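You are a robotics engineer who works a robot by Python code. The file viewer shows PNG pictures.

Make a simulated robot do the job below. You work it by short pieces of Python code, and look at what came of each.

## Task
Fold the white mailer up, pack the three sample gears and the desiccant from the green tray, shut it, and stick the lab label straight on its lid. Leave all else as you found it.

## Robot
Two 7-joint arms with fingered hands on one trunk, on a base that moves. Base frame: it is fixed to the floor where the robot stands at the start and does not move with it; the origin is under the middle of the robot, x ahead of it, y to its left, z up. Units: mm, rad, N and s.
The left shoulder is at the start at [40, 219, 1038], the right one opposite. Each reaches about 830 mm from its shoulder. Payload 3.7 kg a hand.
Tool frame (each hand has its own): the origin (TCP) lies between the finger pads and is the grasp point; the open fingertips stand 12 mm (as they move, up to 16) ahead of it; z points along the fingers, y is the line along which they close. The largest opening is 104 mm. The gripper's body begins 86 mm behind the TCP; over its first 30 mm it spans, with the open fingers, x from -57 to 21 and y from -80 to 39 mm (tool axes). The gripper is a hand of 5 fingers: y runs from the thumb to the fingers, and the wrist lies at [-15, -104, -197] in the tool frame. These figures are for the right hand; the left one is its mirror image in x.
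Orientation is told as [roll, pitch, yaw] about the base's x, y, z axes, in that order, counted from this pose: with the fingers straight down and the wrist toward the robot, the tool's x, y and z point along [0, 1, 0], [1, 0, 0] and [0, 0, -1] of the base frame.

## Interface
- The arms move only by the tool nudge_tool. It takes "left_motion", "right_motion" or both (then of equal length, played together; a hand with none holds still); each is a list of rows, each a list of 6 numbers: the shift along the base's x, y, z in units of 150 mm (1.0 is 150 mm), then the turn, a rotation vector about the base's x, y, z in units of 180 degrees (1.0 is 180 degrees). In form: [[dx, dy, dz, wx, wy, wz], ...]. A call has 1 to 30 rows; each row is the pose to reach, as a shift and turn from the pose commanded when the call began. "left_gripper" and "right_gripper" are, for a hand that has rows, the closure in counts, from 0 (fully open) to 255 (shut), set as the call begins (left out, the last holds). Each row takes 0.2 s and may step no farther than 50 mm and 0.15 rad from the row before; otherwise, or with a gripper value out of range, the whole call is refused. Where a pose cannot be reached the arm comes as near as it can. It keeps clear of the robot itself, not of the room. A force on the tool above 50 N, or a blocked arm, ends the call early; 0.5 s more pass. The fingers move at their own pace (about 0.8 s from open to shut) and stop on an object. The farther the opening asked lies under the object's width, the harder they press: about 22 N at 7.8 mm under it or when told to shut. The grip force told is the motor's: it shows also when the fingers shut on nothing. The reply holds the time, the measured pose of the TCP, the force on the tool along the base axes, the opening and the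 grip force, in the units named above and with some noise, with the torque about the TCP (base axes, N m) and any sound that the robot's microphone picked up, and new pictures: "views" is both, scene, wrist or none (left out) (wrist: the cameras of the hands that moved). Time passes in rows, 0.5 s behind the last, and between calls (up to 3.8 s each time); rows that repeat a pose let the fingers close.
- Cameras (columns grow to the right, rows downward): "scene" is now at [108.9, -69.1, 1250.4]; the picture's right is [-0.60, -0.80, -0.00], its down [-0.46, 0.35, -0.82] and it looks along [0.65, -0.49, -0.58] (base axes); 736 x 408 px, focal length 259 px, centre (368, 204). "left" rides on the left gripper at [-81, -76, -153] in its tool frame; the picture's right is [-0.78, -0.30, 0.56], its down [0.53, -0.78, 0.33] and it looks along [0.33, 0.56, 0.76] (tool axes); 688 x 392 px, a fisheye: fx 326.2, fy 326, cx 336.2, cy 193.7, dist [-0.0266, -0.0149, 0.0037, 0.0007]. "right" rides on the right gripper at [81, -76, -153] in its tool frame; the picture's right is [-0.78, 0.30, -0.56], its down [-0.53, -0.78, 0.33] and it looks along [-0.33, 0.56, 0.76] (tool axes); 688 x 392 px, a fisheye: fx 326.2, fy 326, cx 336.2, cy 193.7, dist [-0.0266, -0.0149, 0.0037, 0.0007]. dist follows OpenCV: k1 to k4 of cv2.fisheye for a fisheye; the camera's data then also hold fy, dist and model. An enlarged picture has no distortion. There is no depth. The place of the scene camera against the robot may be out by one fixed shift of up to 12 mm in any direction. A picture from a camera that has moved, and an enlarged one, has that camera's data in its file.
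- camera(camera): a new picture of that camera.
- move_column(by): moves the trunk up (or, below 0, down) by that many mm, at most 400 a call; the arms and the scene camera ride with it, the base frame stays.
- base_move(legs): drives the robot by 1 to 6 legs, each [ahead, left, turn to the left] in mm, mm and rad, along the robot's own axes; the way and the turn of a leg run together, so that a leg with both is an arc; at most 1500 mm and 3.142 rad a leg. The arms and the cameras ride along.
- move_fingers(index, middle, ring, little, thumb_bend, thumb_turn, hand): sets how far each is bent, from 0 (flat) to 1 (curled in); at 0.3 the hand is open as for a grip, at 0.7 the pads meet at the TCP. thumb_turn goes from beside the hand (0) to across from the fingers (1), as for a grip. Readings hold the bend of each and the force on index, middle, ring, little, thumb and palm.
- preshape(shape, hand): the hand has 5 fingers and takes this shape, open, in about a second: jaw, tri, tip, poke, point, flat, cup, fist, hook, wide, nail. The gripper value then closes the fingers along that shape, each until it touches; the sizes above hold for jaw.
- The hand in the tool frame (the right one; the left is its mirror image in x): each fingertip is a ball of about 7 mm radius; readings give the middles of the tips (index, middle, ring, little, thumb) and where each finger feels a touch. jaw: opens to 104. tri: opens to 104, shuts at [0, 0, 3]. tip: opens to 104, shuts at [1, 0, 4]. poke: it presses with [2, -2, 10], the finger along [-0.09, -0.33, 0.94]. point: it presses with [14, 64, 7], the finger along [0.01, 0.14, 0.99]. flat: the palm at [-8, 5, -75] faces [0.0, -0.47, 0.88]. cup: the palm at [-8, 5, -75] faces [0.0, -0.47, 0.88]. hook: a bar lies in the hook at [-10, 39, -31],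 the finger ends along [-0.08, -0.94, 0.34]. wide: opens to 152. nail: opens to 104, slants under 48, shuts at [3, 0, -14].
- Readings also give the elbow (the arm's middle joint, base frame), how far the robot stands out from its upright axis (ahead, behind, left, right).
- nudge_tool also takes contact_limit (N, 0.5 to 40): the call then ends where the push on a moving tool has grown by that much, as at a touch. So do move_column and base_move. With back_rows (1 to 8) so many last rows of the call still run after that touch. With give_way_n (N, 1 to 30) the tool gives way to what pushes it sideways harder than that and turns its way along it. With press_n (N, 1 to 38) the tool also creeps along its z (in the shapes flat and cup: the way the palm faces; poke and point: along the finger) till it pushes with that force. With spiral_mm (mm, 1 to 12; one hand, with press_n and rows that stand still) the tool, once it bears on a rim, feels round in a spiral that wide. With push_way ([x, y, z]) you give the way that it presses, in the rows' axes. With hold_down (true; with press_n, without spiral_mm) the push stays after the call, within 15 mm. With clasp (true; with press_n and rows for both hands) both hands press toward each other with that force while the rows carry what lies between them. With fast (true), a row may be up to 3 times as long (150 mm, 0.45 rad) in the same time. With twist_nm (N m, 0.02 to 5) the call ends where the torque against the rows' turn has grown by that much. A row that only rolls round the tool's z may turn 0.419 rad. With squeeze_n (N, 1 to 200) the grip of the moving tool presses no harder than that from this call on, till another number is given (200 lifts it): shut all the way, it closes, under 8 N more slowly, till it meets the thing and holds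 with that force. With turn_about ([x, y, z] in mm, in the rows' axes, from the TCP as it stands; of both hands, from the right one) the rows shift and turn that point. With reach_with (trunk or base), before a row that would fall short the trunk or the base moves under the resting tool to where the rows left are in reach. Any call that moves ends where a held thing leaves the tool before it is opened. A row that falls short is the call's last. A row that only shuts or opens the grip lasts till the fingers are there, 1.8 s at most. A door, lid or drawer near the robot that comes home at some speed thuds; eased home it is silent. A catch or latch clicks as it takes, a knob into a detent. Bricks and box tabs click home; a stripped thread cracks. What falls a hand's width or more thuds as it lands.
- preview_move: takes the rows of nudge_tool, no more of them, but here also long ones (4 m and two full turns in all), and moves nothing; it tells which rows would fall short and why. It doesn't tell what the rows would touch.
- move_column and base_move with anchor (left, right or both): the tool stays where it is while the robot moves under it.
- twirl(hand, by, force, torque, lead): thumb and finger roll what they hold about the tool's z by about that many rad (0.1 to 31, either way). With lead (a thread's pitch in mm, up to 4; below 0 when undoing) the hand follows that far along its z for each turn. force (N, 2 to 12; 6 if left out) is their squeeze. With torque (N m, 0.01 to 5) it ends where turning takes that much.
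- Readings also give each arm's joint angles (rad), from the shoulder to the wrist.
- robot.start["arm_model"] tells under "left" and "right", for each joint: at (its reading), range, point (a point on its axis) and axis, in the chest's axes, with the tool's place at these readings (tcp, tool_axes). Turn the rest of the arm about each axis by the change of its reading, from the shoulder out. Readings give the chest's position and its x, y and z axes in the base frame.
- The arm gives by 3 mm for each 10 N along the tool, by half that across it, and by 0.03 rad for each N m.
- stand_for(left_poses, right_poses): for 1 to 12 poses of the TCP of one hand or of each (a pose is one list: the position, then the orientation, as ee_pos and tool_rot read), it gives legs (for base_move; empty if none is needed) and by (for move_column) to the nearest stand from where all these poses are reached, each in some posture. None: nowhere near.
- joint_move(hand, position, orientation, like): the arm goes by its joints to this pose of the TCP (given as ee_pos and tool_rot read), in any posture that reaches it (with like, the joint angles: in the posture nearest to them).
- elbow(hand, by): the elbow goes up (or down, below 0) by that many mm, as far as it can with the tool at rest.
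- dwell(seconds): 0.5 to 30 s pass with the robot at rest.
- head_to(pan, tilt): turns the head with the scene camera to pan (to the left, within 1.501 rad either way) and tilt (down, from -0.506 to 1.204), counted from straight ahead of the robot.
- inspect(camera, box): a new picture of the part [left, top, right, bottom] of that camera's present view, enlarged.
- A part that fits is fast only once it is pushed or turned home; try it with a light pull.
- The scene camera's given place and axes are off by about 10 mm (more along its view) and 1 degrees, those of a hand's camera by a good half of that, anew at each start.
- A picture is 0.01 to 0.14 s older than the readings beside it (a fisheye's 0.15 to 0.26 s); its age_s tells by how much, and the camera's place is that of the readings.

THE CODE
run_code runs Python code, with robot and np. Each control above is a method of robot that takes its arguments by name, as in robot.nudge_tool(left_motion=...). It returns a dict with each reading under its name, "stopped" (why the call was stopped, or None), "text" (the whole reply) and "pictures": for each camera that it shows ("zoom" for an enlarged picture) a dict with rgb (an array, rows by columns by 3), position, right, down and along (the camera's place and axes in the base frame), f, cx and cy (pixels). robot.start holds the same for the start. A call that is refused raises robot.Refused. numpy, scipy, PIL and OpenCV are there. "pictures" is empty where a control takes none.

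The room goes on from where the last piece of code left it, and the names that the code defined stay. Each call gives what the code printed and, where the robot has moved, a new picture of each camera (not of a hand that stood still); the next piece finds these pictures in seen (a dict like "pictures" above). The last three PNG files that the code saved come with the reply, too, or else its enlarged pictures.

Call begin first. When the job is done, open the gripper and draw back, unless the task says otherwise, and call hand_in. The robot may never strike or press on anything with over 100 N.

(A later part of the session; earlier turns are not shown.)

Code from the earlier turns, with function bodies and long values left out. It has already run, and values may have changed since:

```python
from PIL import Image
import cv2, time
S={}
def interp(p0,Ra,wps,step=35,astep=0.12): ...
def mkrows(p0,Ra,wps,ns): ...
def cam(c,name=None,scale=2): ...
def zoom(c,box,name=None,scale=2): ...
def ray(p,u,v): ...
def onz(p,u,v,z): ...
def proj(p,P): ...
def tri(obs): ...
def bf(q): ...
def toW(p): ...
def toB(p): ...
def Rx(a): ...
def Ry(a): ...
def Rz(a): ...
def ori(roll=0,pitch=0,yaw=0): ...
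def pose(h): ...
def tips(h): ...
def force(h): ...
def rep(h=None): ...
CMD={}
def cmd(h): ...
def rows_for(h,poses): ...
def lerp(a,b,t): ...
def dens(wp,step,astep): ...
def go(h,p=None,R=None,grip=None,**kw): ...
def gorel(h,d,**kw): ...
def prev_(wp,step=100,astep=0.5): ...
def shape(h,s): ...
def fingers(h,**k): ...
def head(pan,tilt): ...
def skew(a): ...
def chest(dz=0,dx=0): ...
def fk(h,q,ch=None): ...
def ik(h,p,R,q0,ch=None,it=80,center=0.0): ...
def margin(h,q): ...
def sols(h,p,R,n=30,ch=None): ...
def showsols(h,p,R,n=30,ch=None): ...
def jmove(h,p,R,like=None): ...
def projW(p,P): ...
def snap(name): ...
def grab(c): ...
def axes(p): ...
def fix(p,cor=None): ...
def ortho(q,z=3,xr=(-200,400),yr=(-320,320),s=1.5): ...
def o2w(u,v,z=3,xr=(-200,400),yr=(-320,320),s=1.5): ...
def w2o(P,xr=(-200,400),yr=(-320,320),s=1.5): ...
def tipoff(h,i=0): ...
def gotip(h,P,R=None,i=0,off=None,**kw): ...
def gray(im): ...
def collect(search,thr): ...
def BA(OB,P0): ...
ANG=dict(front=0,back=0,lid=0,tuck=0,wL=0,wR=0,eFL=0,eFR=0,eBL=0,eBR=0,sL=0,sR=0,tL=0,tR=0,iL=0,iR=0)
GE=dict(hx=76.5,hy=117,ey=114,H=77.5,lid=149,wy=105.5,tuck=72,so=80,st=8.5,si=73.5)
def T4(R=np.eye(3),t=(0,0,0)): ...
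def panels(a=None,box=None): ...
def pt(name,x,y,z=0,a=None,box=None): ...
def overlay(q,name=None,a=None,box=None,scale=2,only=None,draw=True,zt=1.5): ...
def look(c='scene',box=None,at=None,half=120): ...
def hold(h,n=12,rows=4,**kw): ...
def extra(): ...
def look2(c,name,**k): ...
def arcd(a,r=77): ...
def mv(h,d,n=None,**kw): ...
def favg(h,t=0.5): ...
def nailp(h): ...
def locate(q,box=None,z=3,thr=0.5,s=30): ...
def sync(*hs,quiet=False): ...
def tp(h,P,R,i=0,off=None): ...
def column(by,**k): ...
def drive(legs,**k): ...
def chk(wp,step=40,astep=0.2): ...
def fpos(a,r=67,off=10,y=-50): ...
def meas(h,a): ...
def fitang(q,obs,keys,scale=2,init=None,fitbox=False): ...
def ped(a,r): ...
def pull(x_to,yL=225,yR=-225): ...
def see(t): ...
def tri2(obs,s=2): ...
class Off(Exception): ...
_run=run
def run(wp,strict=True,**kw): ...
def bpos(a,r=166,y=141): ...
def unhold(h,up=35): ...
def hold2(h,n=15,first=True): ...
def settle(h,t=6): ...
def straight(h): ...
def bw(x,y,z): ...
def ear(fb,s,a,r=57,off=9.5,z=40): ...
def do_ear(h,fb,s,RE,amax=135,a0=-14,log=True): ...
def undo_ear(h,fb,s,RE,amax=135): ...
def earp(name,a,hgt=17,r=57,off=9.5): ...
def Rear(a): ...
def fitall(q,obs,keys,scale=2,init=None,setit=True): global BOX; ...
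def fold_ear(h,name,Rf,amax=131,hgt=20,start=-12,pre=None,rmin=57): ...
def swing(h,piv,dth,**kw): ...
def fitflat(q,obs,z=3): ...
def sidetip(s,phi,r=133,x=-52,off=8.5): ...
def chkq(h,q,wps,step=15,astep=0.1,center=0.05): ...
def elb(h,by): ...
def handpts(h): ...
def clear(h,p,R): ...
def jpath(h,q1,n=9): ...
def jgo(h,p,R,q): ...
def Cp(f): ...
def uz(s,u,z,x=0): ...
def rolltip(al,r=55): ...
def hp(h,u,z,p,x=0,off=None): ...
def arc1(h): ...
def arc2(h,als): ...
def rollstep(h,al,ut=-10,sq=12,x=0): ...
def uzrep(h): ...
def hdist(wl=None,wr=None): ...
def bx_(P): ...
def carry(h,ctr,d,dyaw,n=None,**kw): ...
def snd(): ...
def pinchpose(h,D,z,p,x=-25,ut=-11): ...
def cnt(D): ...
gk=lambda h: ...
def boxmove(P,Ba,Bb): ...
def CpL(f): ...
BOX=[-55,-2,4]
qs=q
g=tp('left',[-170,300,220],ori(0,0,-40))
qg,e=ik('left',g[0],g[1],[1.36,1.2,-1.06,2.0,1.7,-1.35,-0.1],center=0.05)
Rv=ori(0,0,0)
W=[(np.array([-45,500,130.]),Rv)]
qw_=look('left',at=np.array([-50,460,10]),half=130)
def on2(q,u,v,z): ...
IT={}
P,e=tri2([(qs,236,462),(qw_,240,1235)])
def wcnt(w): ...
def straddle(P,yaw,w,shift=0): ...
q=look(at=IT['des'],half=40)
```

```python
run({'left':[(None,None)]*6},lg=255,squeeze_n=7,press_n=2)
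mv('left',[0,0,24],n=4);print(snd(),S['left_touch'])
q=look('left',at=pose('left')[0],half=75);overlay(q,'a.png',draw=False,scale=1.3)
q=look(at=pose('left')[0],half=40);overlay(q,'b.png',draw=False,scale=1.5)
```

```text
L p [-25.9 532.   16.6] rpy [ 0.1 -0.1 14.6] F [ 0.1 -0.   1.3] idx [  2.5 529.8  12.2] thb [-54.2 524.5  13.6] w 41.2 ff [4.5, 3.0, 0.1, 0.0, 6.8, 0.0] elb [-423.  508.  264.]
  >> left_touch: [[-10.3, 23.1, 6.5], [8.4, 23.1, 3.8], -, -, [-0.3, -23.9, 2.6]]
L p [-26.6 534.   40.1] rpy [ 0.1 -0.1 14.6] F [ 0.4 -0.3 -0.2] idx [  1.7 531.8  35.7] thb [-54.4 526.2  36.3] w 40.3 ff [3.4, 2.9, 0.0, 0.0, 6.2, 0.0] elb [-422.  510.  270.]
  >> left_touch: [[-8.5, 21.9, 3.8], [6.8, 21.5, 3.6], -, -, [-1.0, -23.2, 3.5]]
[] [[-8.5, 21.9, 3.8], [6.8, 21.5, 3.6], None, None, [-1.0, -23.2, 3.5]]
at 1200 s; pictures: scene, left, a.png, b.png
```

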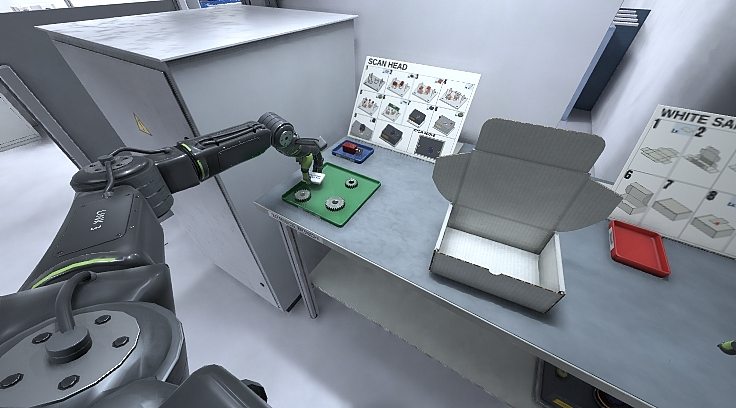

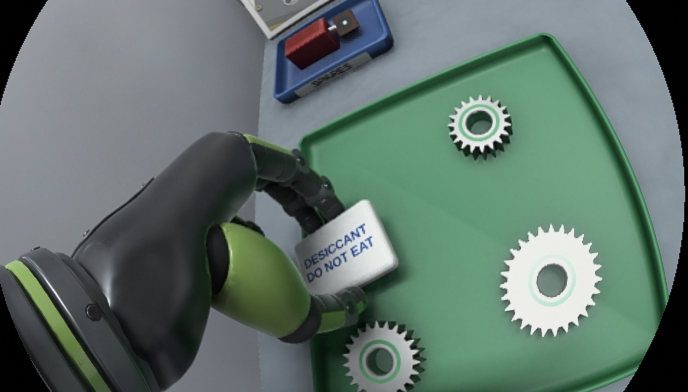

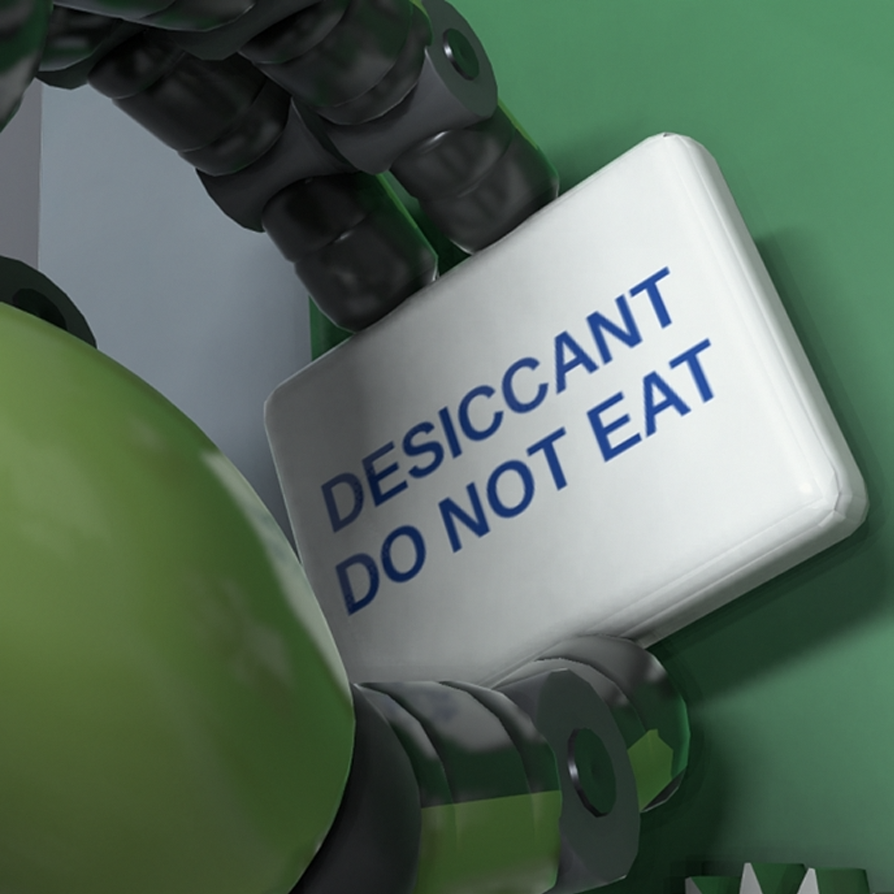

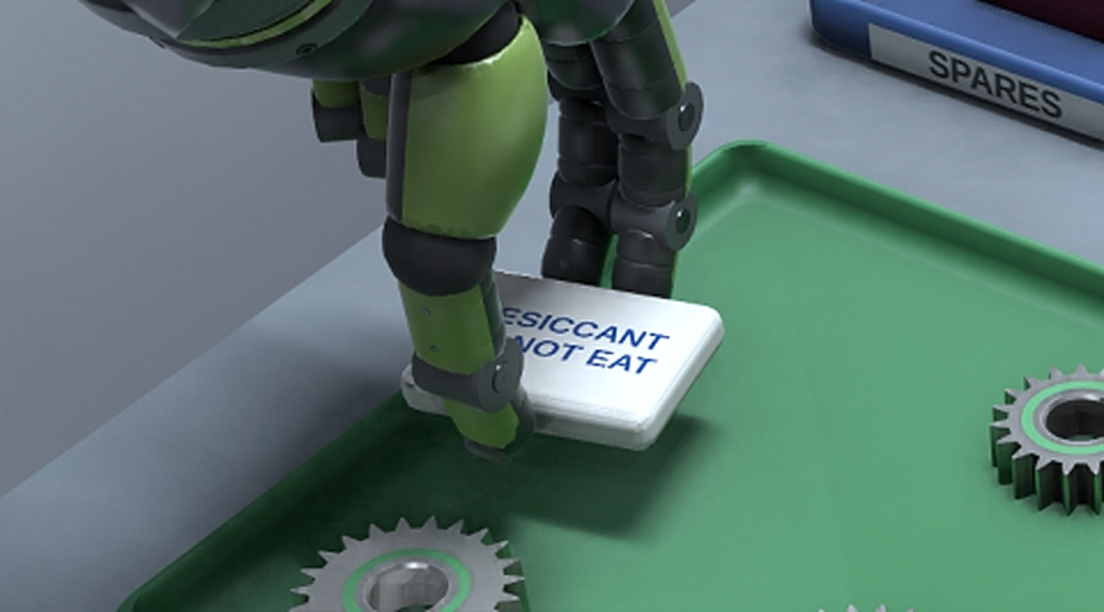

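```python
print(IT, BOX, ANG, GE)
r=head(0,0.8)
q=look(box=[260,60,470,270])
overlay(q,'a.png')
rep()
```

```text
{'big': array([-71.538, 420.535,  16.079]), 'mid': array([-94.633, 522.51 ,  15.852]), 'small': array([ 29.336, 433.016,  16.063]), 'des': array([-25.7, 530.9,  13. ])} [-47.343967762088745, 0.5018460792277527, 6.401265183595615] {'front': 86.82946917452627, 'back': 85.40368250534496, 'lid': -5, 'tuck': -1.851272411424107, 'wL': 8, 'wR': 3, 'eFL': np.float64(90.46239284895903), 'eFR': 93, 'eBL': 91, 'eBR': 95, 'sL': 89.61740877556275, 'sR': 90.33406500354336, 'tL': 80, 'tR': 82, 'iL': 100, 'iR': 98} {'hx': 76.5, 'hy': 118.5, 'ey': 114, 'H': 77.5, 'lid': 149, 'wy': 105.5, 'tuck': 72, 'so': 79, 'st': 8.5, 'si': 73.5}
L p [-26.6 533.9  39.7] rpy [ 0.1 -0.1 14.6] F [-0.4  0.7 -0.4] idx [  1.8 531.7  35.3] thb [-54.3 526.1  35.9] w 40.3 ff [3.4, 3.0, 0.0, 0.1, 6.3, 0.0] elb [-422.  510.  270.]
R p [-204.  -316.4  176.3] rpy [ 0.1  5.  45.1] F [-0.3  0.2  0.1] idx [-169.6 -261.9  170.8] thb [-193.2 -280.1  200.6] w 0.0 ff [0.0, 0.0, 0.0, 0.0, 0.0, 0.1] elb [-503. -529.  314.]
  >> left_touch: [[-9.1, 21.8, 4.1], [8.4, 21.9, 3.4], -, -, [-1.7, -22.7, 3.0]]
at 1201 s; pictures: scene, a.png
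```

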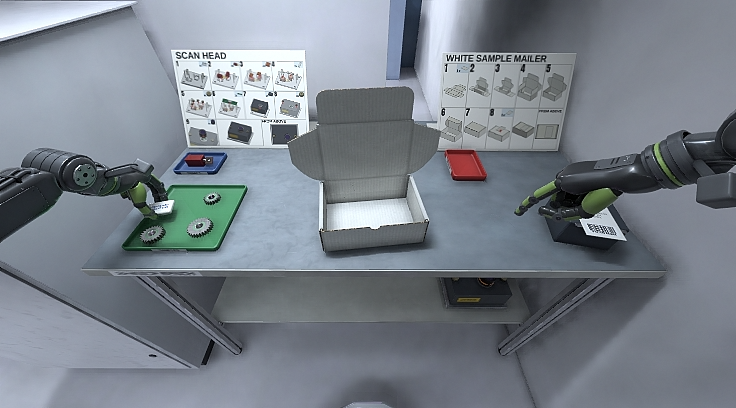

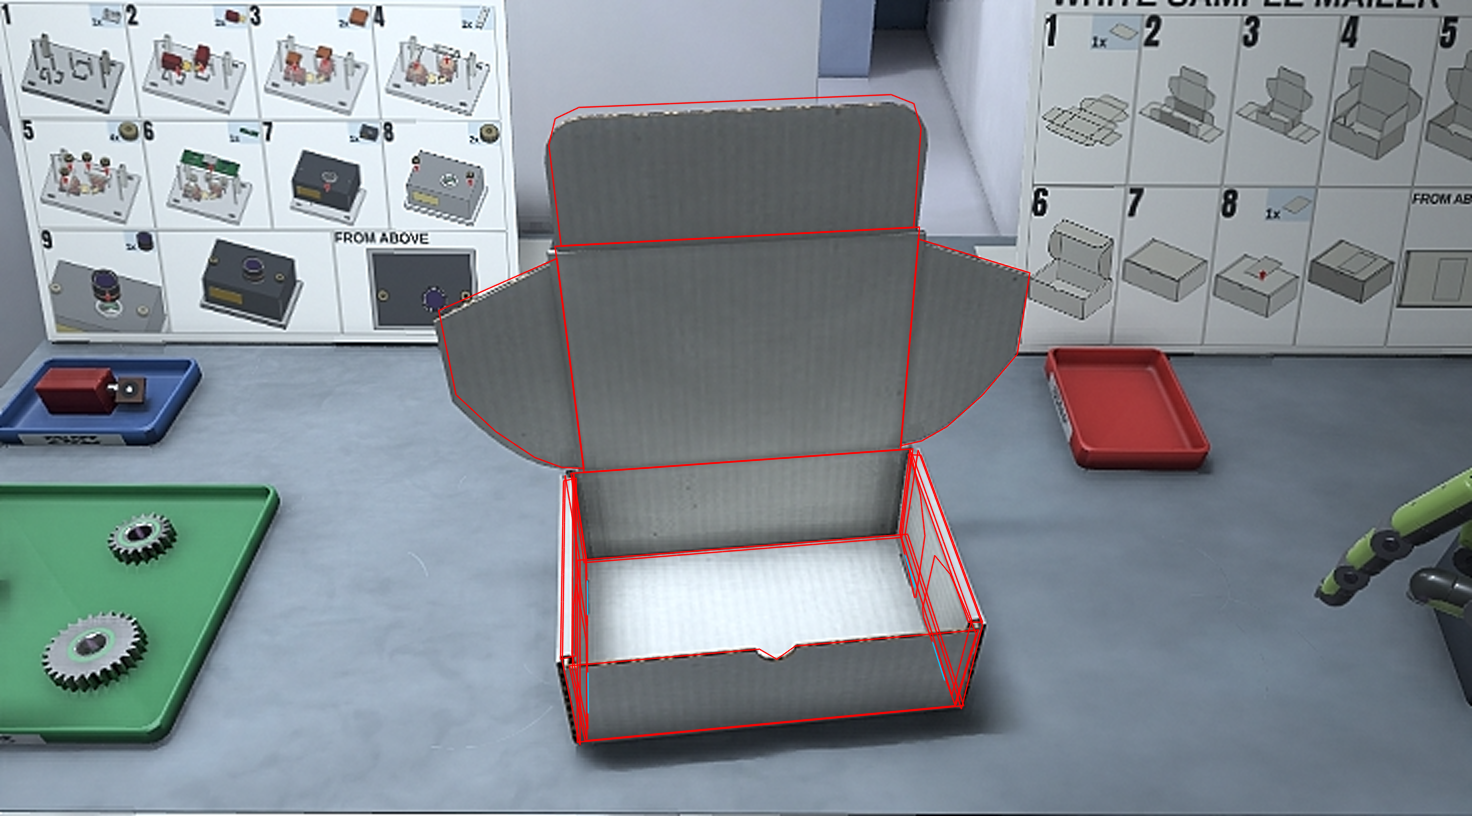

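```python
p0,R0=pose('left')
yb=BOX[2]
Pd=bw(15,-3,135)
wp={'left':[(np.array([-26.6,534,135]),R0),(np.array([-60,300,140]),ori(0,0,-50)),(bw(0,60,140),ori(0,0,yb-90)),(Pd,ori(0,0,yb-90)),(bw(15,-3,15),ori(0,0,yb-90))]}
print(chk(wp))
run({'left':wp['left'][:2]})
q=look('left')
overlay(q,'a.png',draw=False)
rep('left')
```

```text
left min margin,joint,row (np.float64(0.73), 2, 19, 20) err 0.0 elbow|y| 518 q [ 1.17  0.33 -1.2   1.23  1.39 -1.05 -0.43]
None
!! off left 1.1 0.254
L p [-59.6 301.  139.6] rpy [ -0.   -0.2 -35.4] F [-0.3  1.   0. ] idx [-37.8 282.7 135.3] thb [-86.5 309.3 136.3] w 40.4 ff [4.3, 2.9, 0.0, 0.0, 7.1, 0.1] elb [-400.  501.  289.]
  >> left_touch: [[-8.5, 22.2, 3.8], [8.0, 22.6, 3.8], -, -, [-1.5, -23.2, 3.1]]
L p [-59.6 301.  139.6] rpy [ -0.   -0.2 -35.4] F [-0.3  1.   0. ] idx [-37.8 282.7 135.3] thb [-86.5 309.3 136.3] w 40.4 ff [4.3, 2.9, 0.0, 0.0, 7.1, 0.1] elb [-400.  501.  289.]
  >> left_touch: [[-8.5, 22.2, 3.8], [8.0, 22.6, 3.8], -, -, [-1.5, -23.2, 3.1]]
at 1204 s; pictures: scene, left, a.png
```

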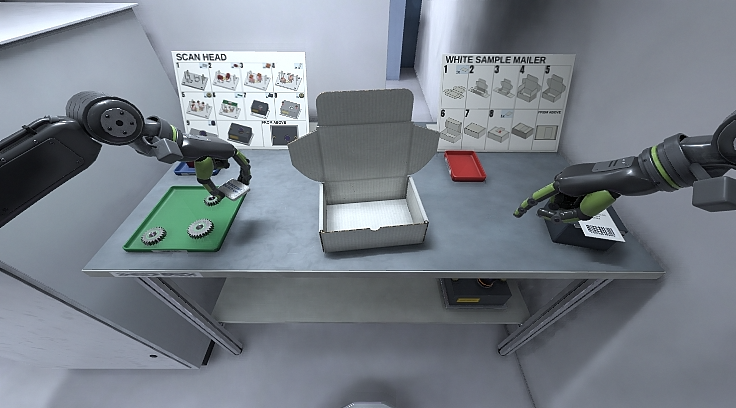

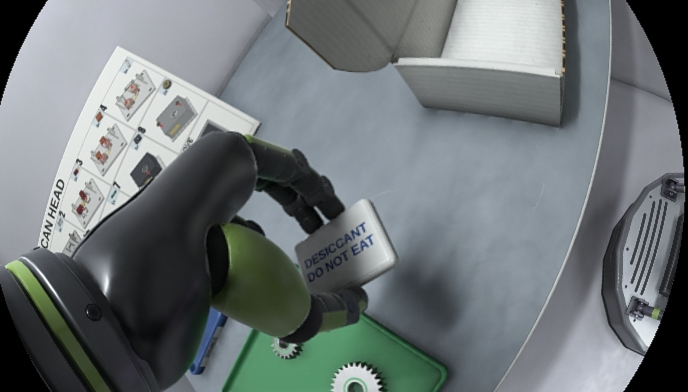

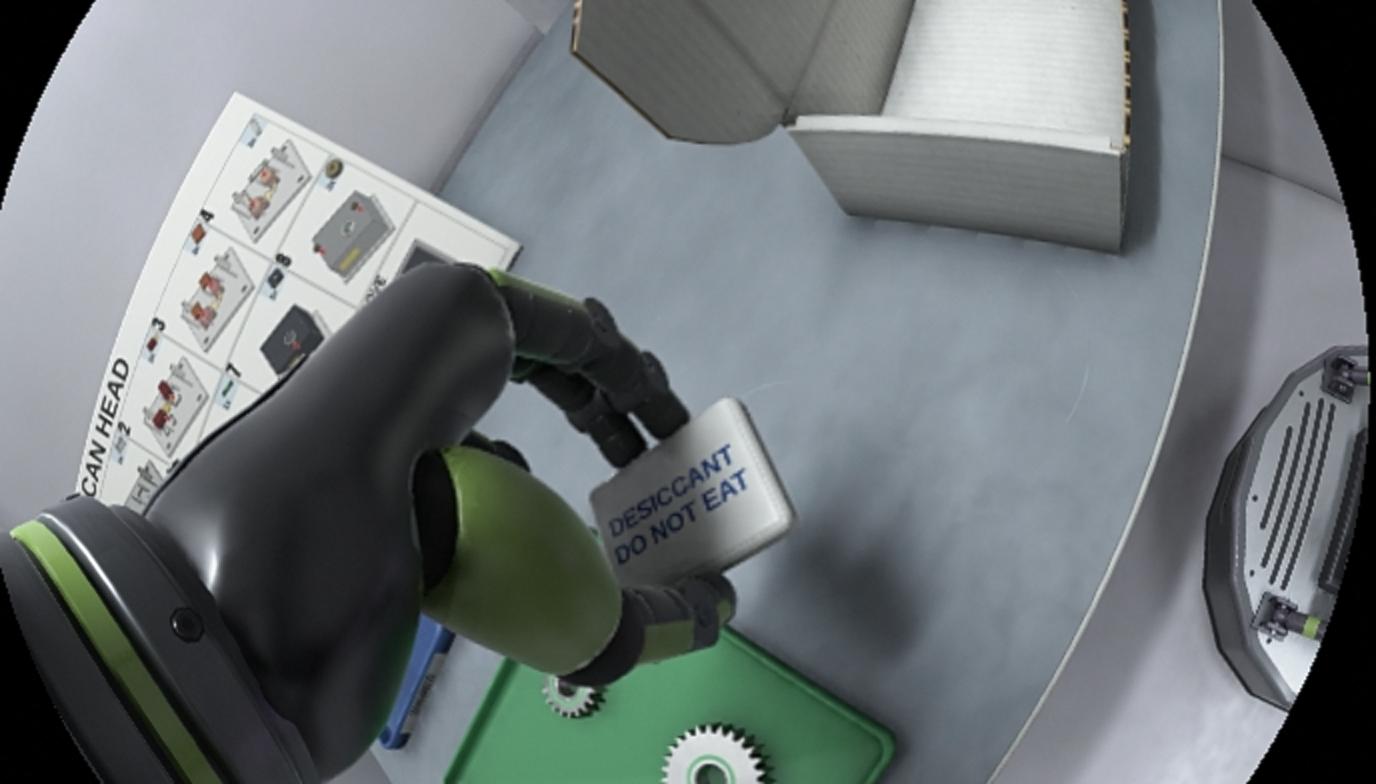

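```python
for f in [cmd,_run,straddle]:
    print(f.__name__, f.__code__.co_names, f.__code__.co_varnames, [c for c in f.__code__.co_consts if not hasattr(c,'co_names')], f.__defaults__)
go('left',np.array([-60,260,140.]),ori(0,0,yb-90))
print(CMD.get('left'))
```

```text
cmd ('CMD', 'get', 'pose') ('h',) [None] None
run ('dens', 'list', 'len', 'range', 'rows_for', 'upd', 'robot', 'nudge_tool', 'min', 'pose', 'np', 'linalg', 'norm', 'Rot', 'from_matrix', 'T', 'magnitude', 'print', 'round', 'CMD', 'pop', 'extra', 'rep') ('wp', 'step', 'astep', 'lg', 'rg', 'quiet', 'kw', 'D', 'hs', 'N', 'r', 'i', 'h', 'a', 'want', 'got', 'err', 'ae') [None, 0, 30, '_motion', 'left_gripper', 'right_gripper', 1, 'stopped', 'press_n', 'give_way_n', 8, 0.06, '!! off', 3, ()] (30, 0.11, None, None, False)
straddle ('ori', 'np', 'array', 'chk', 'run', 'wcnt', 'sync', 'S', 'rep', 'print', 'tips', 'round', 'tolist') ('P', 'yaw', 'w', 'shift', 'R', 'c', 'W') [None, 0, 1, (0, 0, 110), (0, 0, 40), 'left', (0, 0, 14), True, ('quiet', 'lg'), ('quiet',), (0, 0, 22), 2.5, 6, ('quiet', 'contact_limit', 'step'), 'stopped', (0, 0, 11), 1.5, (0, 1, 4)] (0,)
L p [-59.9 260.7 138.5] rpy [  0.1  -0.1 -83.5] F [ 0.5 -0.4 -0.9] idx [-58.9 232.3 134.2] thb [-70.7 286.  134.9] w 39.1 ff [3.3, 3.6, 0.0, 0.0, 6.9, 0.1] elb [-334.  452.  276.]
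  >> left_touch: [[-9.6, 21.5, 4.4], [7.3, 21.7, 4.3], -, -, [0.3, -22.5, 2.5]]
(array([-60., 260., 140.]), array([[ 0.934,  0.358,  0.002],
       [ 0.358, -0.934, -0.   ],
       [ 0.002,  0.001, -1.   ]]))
at 1207 s; pictures: scene, left
```

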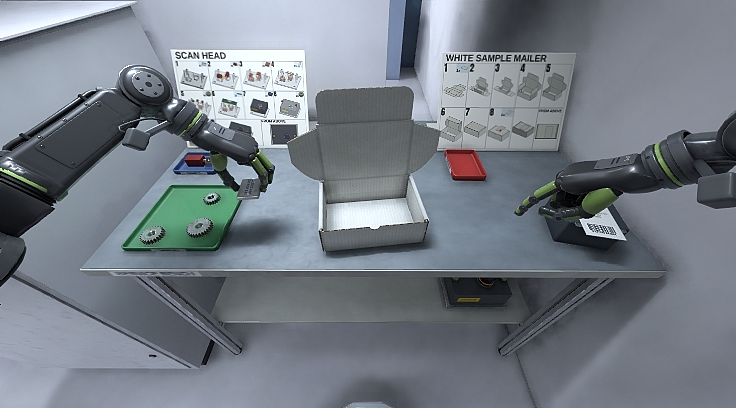

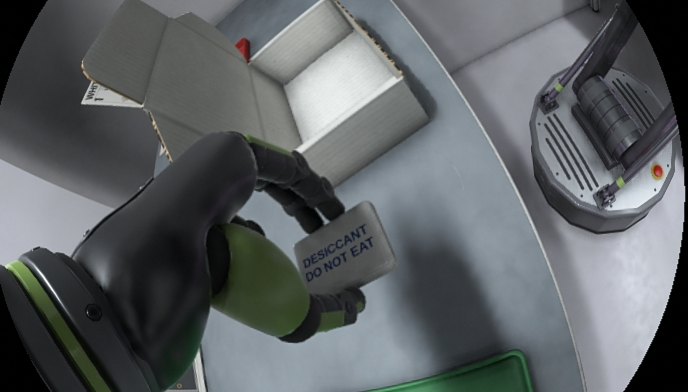

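```python
R0=np.array([[0,1,0],[1,0,0],[0,0,-1.]])
CMD.pop('left',None)
import types,dis
G=globals()
def gl(code,acc):
    for ins in dis.get_instructions(code):
        if ins.opname in('LOAD_GLOBAL','STORE_GLOBAL'): acc.add(ins.argval)
    for c in code.co_consts:
        if hasattr(c,'co_names'): gl(c,acc)
use={}
for n_,f_ in list(G.items()):
    if isinstance(f_,types.FunctionType) and f_.__globals__ is G:
        acc=set(); gl(f_.__code__,acc)
        for a_ in acc:
            if a_ in G and not callable(G[a_]) and not isinstance(G[a_],types.ModuleType): use.setdefault(a_,[]).append(n_)
for k_,v_ in use.items(): print(k_,v_[:6])
print([n_ for n_,f_ in G.items() if isinstance(f_,types.FunctionType) and f_.__globals__ is G])
rep(); print(pose('left'), cmd('right'))
```

```text
R0 ['rpy2R', 'R2rpy', 'ori']
S ['upd', 'pose', 'rep', 'tips', 'force', 'extra']
RW ['pose', 'toW', 'toB', 'force', 'rows_for', 'chest']
robot ['cam', 'zoom', 'prev_', 'shape', 'fingers', 'head']
ex ['bf']
ey ['bf']
c ['bf']
WO ['toW', 'toB']
KNOWN ['extra', 'snd']
CMD ['cmd', 'jmove', 'hold', 'sync', 'column', 'drive']
_A ['fk', 'ik', 'margin', 'sols']
rng_ ['sols']
QH ['jmove']
box ['snap']
shp ['snap']
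ims ['snap']
COR ['fix', 'BA']
CAL ['collect', 'BA']
refq ['collect']
refpix ['collect']
ANG ['panels', 'fitang', 'fitall']
GE ['panels']
BOX ['panels', 'locate', 'fpos', 'fitang', 'ped', 'pull']
noff ['nailp']
RL ['pull']
RR ['pull']
OBS ['clear']
OFFM ['hp']
['save', 'rpy2R', 'R2rpy', 'upd', 'pose', 'rep', 'interp', 'mkrows', 'go', 'cam', 'zoom', 'ray', 'onz', 'proj', 'tri', 'bf', 'toW', 'toB', 'Rx', 'Ry', 'Rz', 'ori', 'tips', 'force', 'extra', 'cmd', 'rows_for', 'lerp', 'dens', 'run', 'gorel', 'prev_', 'shape', 'fingers', 'head', 'skew', 'chest', 'fk', 'ik', 'margin', 'sols', 'showsols', 'f', 'jmove', 'projW', 'snap', 'grab', 'axes', 'fix', 'ortho', 'o2w', 'w2o', 'tipoff', 'gotip', 'gray', 'collect', 'BA', 'T4', 'panels', 'pt', 'overlay', 'look', 'hold', 'look2', 'arcd', 'mv', 'favg', 'nailp', 'locate', 'sync', 'tp', 'column', 'drive', 'chk', 'fpos', 'meas', 'fitang', 'ped', 'pull', 'see', 'tri2', '_run', 'bpos', 'unhold', 'hold2', 'settle', 'straight', 'bw', 'ear', 'do_ear', 'undo_ear', 'earp', 'Rear', 'fitall', 'fold_ear', 'fn', 'swing', 'fitflat', 'sidetip', 'chkq', 'elb', 'handpts', 'clear', 'jpath', 'jgo', 'Cp', 'uz', 'rolltip', 'hp', 'arc1', 'arc2', 'rollstep', 'uzrep', 'hdist', 'bx_', 'snd', 'carry', 'pinchpose', 'cnt', 'gk', 'boxmove', 'CpL', 'on2', 'wcnt', 'straddle', 'gl']
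L p [-59.9 260.7 138.5] rpy [  0.1  -0.1 -83.5] F [ 0.5 -0.4 -0.9] idx [-66.1 233.  134.1] thb [-64.  287.9 134.9] w 39.1 ff [3.3, 3.6, 0.0, 0.0, 6.9, 0.1] elb [-334.  452.  276.]
R p [-204.1 -317.1  176.1] rpy [ 0.2  5.  45.1] F [-0.1  0.1  0.4] idx [-169.7 -262.6  170.7] thb [-193.2 -280.8  200.4] w 0.0 ff [0.1, 0.0, 0.0, 0.0, 0.1, 0.1] elb [-503. -525.  311.]
  >> left_touch: [[-9.6, 21.5, 4.4], [7.3, 21.7, 4.3], -, -, [0.3, -22.5, 2.5]]
(array([-59.924, 260.746, 138.5  ]), array([[ 0.993,  0.114,  0.002],
       [ 0.114, -0.993, -0.002],
       [ 0.002,  0.002, -1.   ]])) (array([-204.478, -314.419,  175.5  ]), array([[-0.707,  0.704, -0.062],
       [ 0.707,  0.704, -0.062],
       [ 0.   , -0.087, -0.996]]))
at 1207 s; pictures: none, as the robot has not moved
```

```python
Rp=ori(0,0,yb-87)
wp={'left':[(bw(-5,160,138),Rp),(bw(-5,40,135),Rp),(bw(13,-3,120),Rp)]}
chk(wp)
for z_ in (120,80,40,15): print(z_,clear('left',bw(13,-3,z_),Rp))
run(wp,step=25)
q=look(box=[260,60,470,270]); overlay(q,'a.png',draw=False)
q2=look('left'); overlay(q2,'b.png',draw=True)
```

```text
left min margin,joint,row (np.float64(0.58), 6, 0, 9) err 0.0 elbow|y| 446 q [ 1.38  0.31 -1.18  1.18  1.63 -1.26 -0.61]
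120 {'table': 106, 'disp': 392, 'tray': 322, 'box': 21, 'lid': -12}
80 {'table': 66, 'disp': 386, 'tray': 293, 'box': -9, 'lid': -12}
40 {'table': 26, 'disp': 385, 'tray': 265, 'box': -12, 'lid': -12}
15 {'table': 1, 'disp': 385, 'tray': 250, 'box': -12, 'lid': -12}
L p [-35.9  -1.  120. ] rpy [ -0.1   0.3 -80.8] F [-0.2  0.6 -0.1] idx [-40.5 -28.8 114.2] thb [-41.6  26.9 117. ] w 39.1 ff [3.2, 3.1, 0.0, 0.1, 6.2, 0.1] elb [-246.  304.  270.]
  >> left_touch: [[-8.7, 22.2, 4.0], [8.0, 21.9, 3.8], -, -, [-1.3, -22.3, 3.0]]
at 1210 s; pictures: scene, left, a.png, b.png
```

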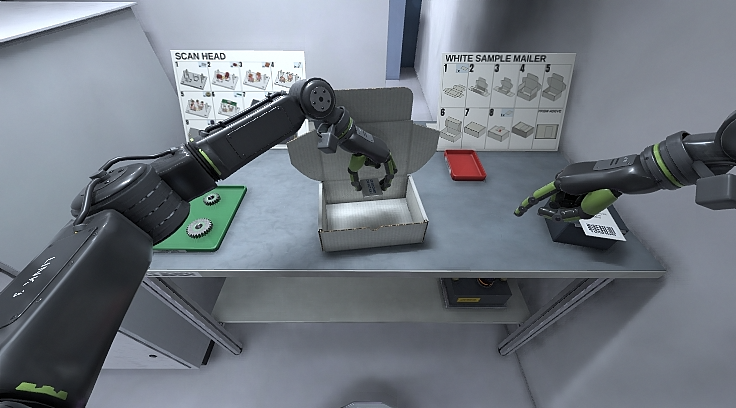

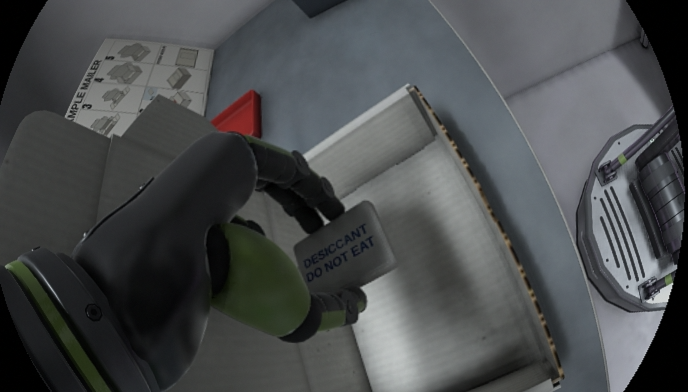

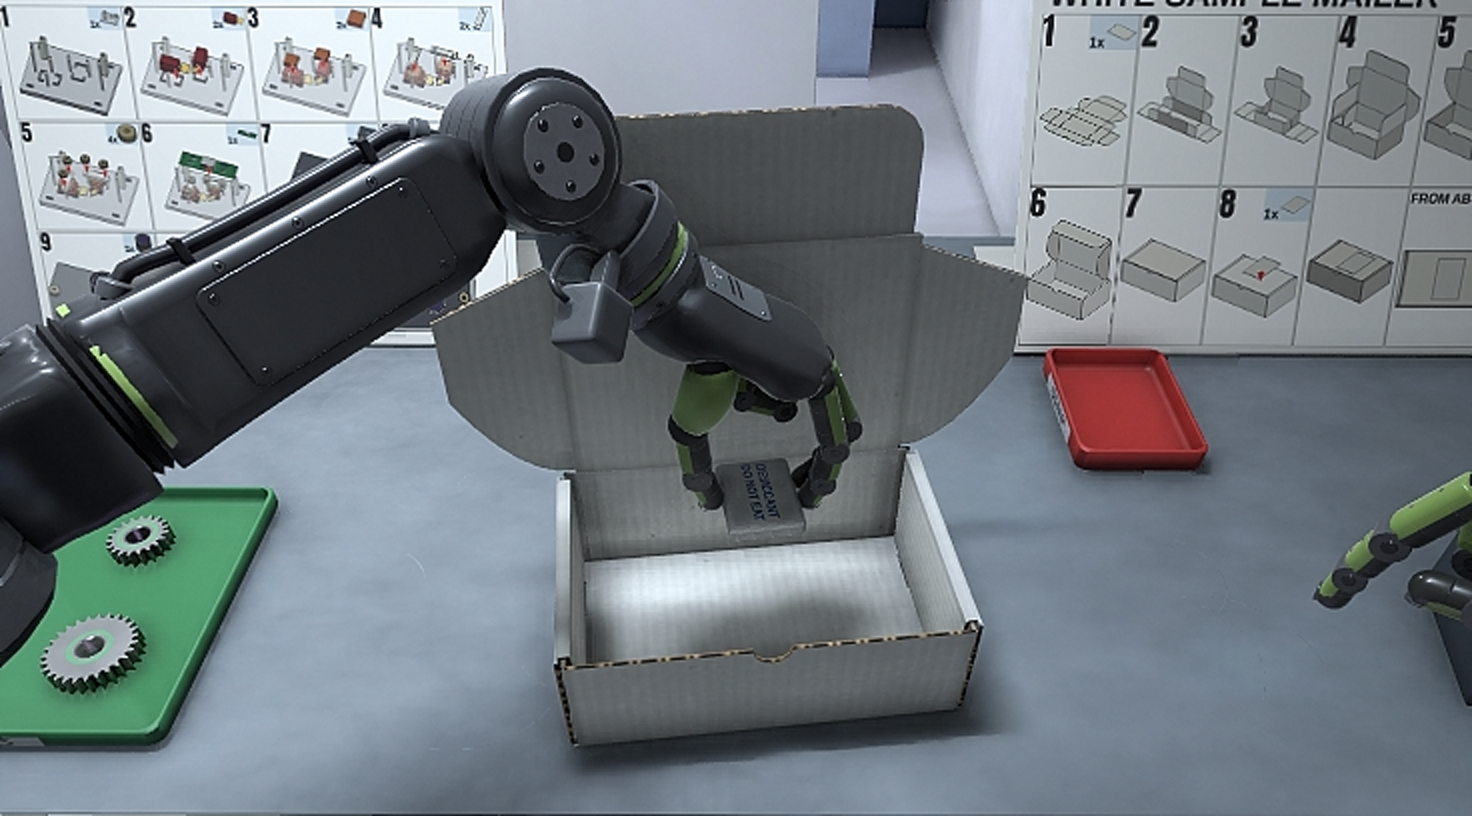

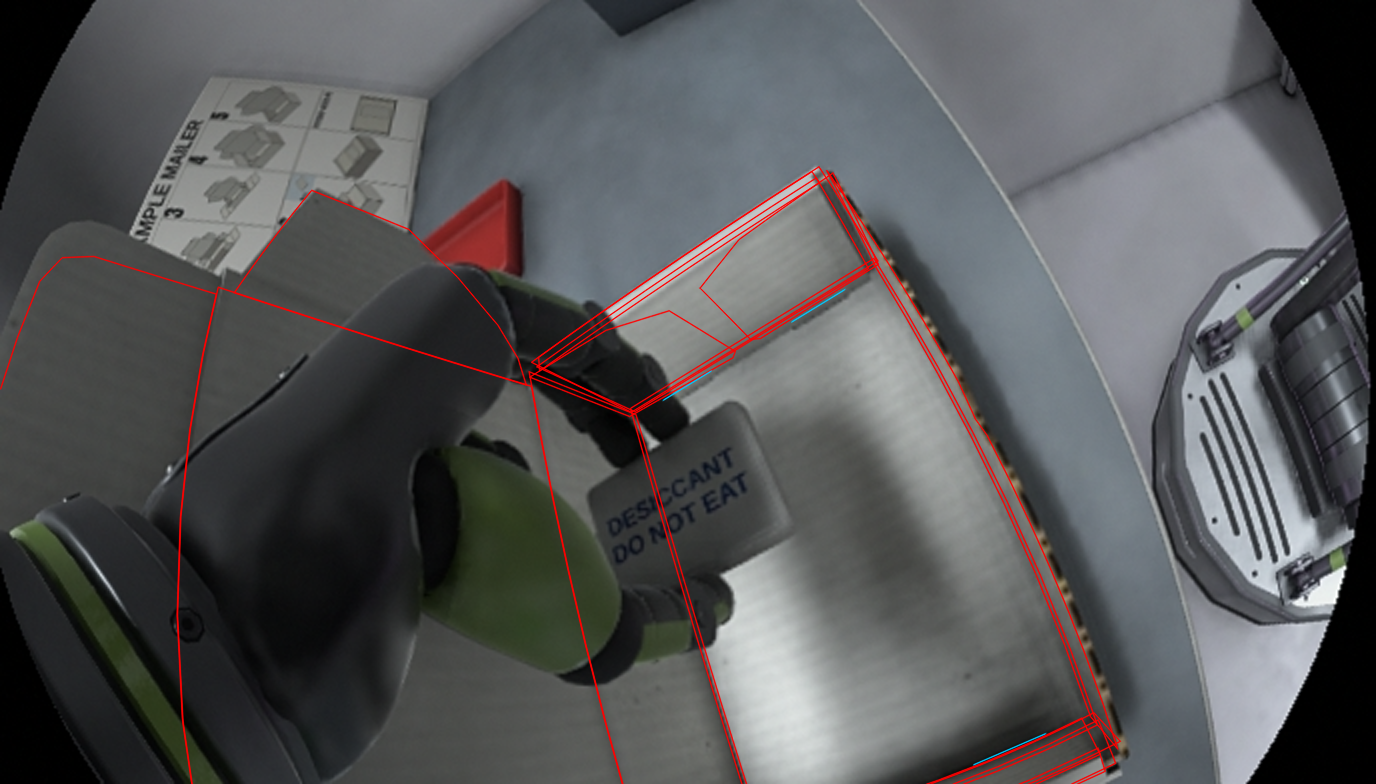

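```python
run({'left':[(bw(13,-3,30),Rp)]},step=15,quiet=True); rep('left')
r=run({'left':[(bw(13,-3,10),Rp)]},step=2,contact_limit=1.5); snd()
q=look(box=[260,60,470,270]); overlay(q,'a.png',draw=False)
```

```text
L p [-35.1  -2.8  29.5] rpy [ -0.2   0.2 -80.7] F [0.2 0.1 0. ] idx [-39.6 -30.6  23.7] thb [-40.9  25.1  26.4] w 39.1 ff [3.3, 3.0, 0.1, 0.1, 6.3, 0.0] elb [-253.  301.  224.]
  >> left_touch: [[-8.8, 22.1, 3.8], [7.6, 21.6, 4.0], -, -, [-1.6, -23.0, 2.5]]
L p [-35.3  -1.8  15.8] rpy [ -0.1   0.2 -80.8] F [0.2 0.4 1.1] idx [-39.5 -30.5  11.1] thb [-41.2  27.   13.1] w 39.0 ff [4.2, 2.9, 0.0, 0.1, 6.3, 0.1] elb [-258.  297.  219.]
STOPPED stopped in row 10 (left hand): the force on the tool changed by as much as was asked; the commanded pose now lies on the row's line, as far along as the tool got
  >> left_touch: [[-9.3, 23.6, 6.4], [8.4, 21.8, 4.3], -, -, [-0.7, -22.9, 3.3]]
at 1214 s; pictures: scene, left, a.png
```

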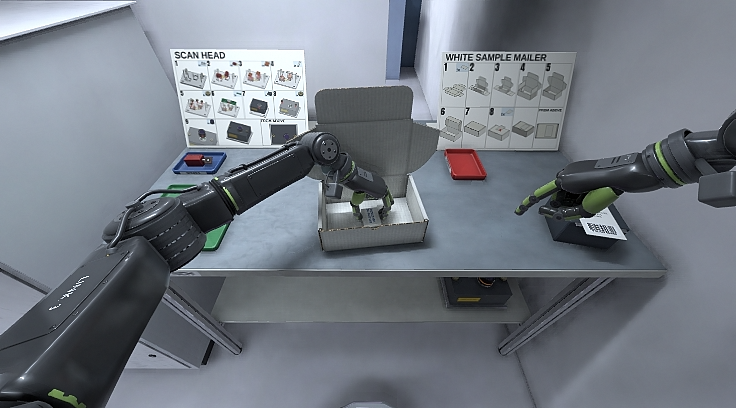

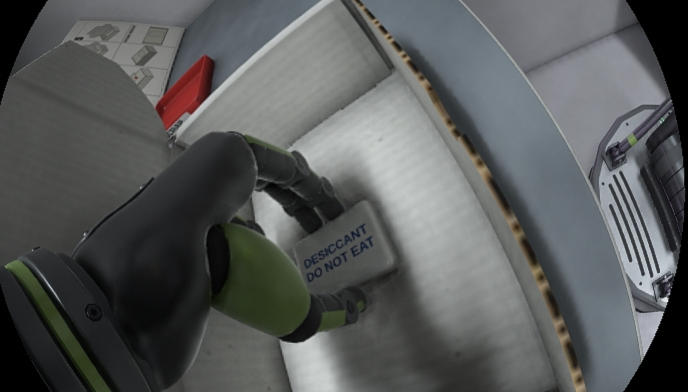

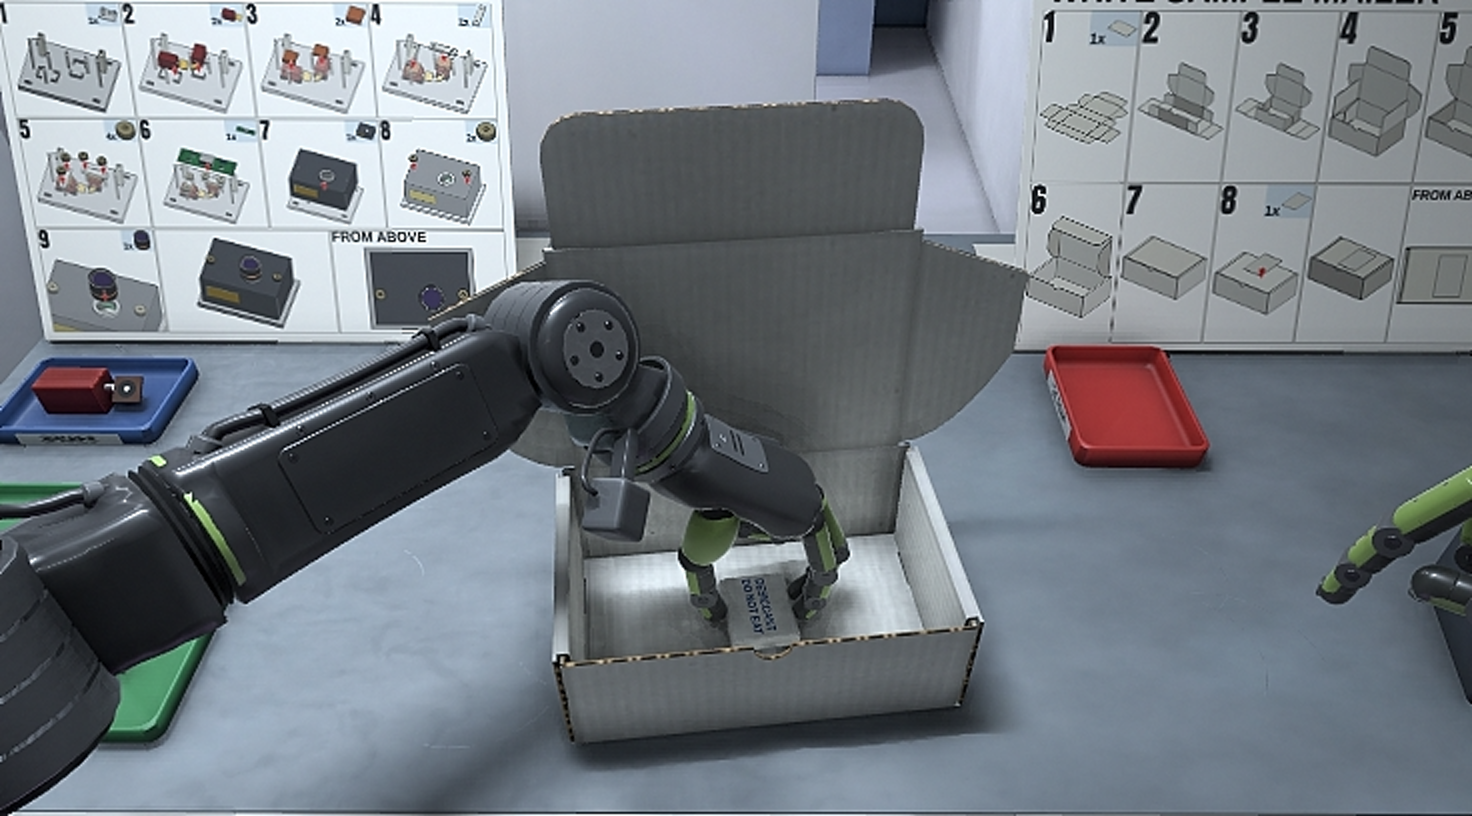

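```python
mv('left',(0,0,0.7),quiet=True)
run({'left':[(None,None)]*4},lg=wcnt(54)); 
run({'left':[(bw(10,-3,125),Rp)]},step=15,quiet=True)
q2=look('left'); overlay(q2,'b.png',draw=True)
wp={'left':[(bw(-5,60,135),Rp),(bw(-10,200,135),Rp),(np.array([-70,400,125.]),ori(0,0,-25))]}
chk(wp)
run(wp)
q=look(box=[260,60,470,270]); overlay(q,'a.png',draw=False)
```

```text
L p [-34.5  -3.5  16.1] rpy [ -0.1   0.3 -80.8] F [-0.3 -0.4  0.6] idx [-38.3 -38.1  11.8] thb [-40.4  30.6  13. ] w 54.4 ff [0.0, 0.1, 0.0, 0.0, 0.0, 0.1] elb [-258.  298.  220.]
left min margin,joint,row (np.float64(0.63), 6, 5, 12) err 0.0 elbow|y| 521 q [ 1.16  1.27 -1.    1.58  1.55 -1.11 -0.16]
L p [-69.3 400.9 125.8] rpy [  0.   -0.1 -25.2] F [-0.6 -0.  -0.2] idx [-42.9 378.2 121.6] thb [-100.8  415.3  122.5] w 54.3 ff [0.0, 0.1, 0.1, 0.0, 0.0, 0.0] elb [-444.  521.  286.]
at 1223 s; pictures: scene, left, b.png, a.png
```

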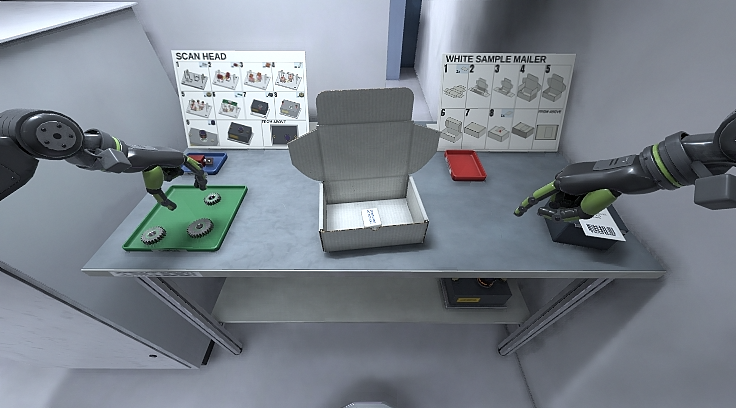

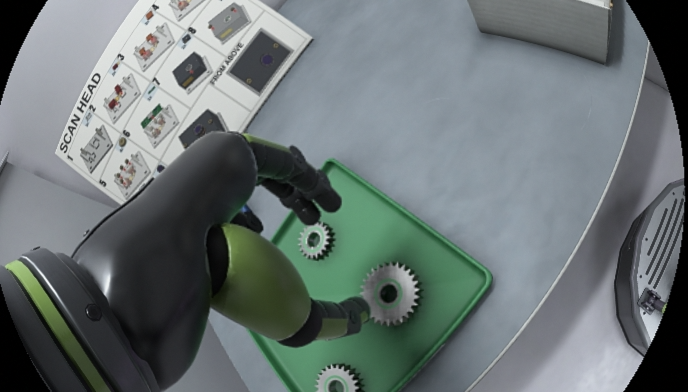

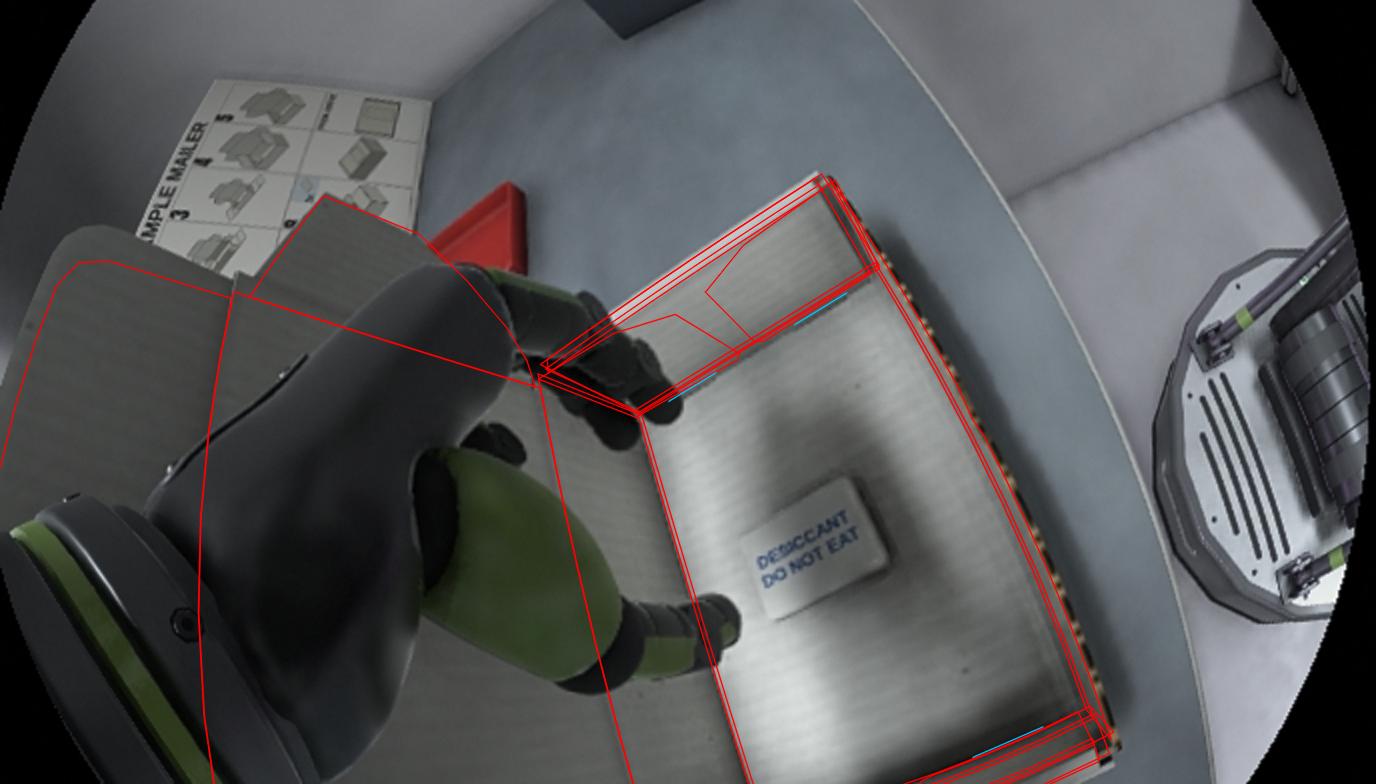

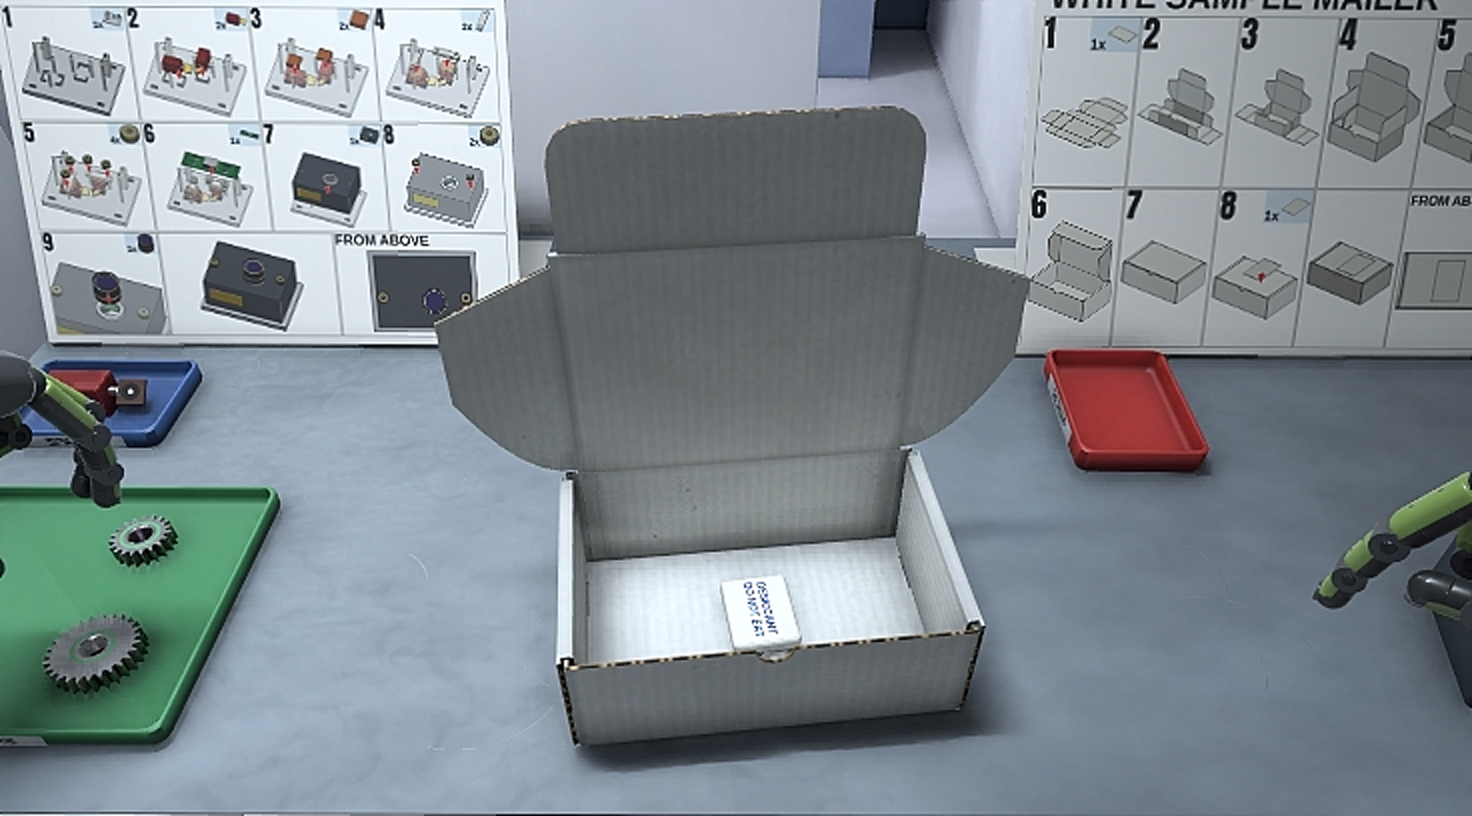

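```python
for uv in [(738,540),(850,477),(889,566),(772,621)]:
    print(bx_(on2(q2,uv[0],uv[1],10)).round(1))
straddle(IT['big'],-25,72)
q2=look('left'); overlay(q2,'b.png',draw=False)
```

```text
[ 40.  -20.9  10. ]
[-20.2 -23.5  10. ]
[-21.1  20.3  10. ]
[36.9 21.2 10. ]
left min margin,joint,row (np.float64(0.98), 6, 0, 4) err 0.0 elbow|y| 524 q [ 0.89  1.24 -1.01  1.48  1.56 -0.84 -0.31]
L p [-71.  420.5  17.1] rpy [ -0.1  -0.1 -24.8] F [0.8 0.5 1.4] idx [-35.7 394.   13.3] thb [-111.3  439.4   14. ] w 73.6 ff [0.0, 1.6, 0.0, 0.0, 0.0, 0.1] elb [-450.  519.  259.]
STOPPED stopped in row 6 (left hand): the force on the tool changed by as much as was asked; the commanded pose now lies on the row's line, as far along as the tool got
  >> left_touch: [-, [12.3, 43.1, 12.1], -, -, -]
[[-35.7, 394.0, 13.3], [-28.5, 410.7, 13.3], [-111.3, 439.4, 14.0]]
at 1229 s; pictures: scene, left, b.png
```

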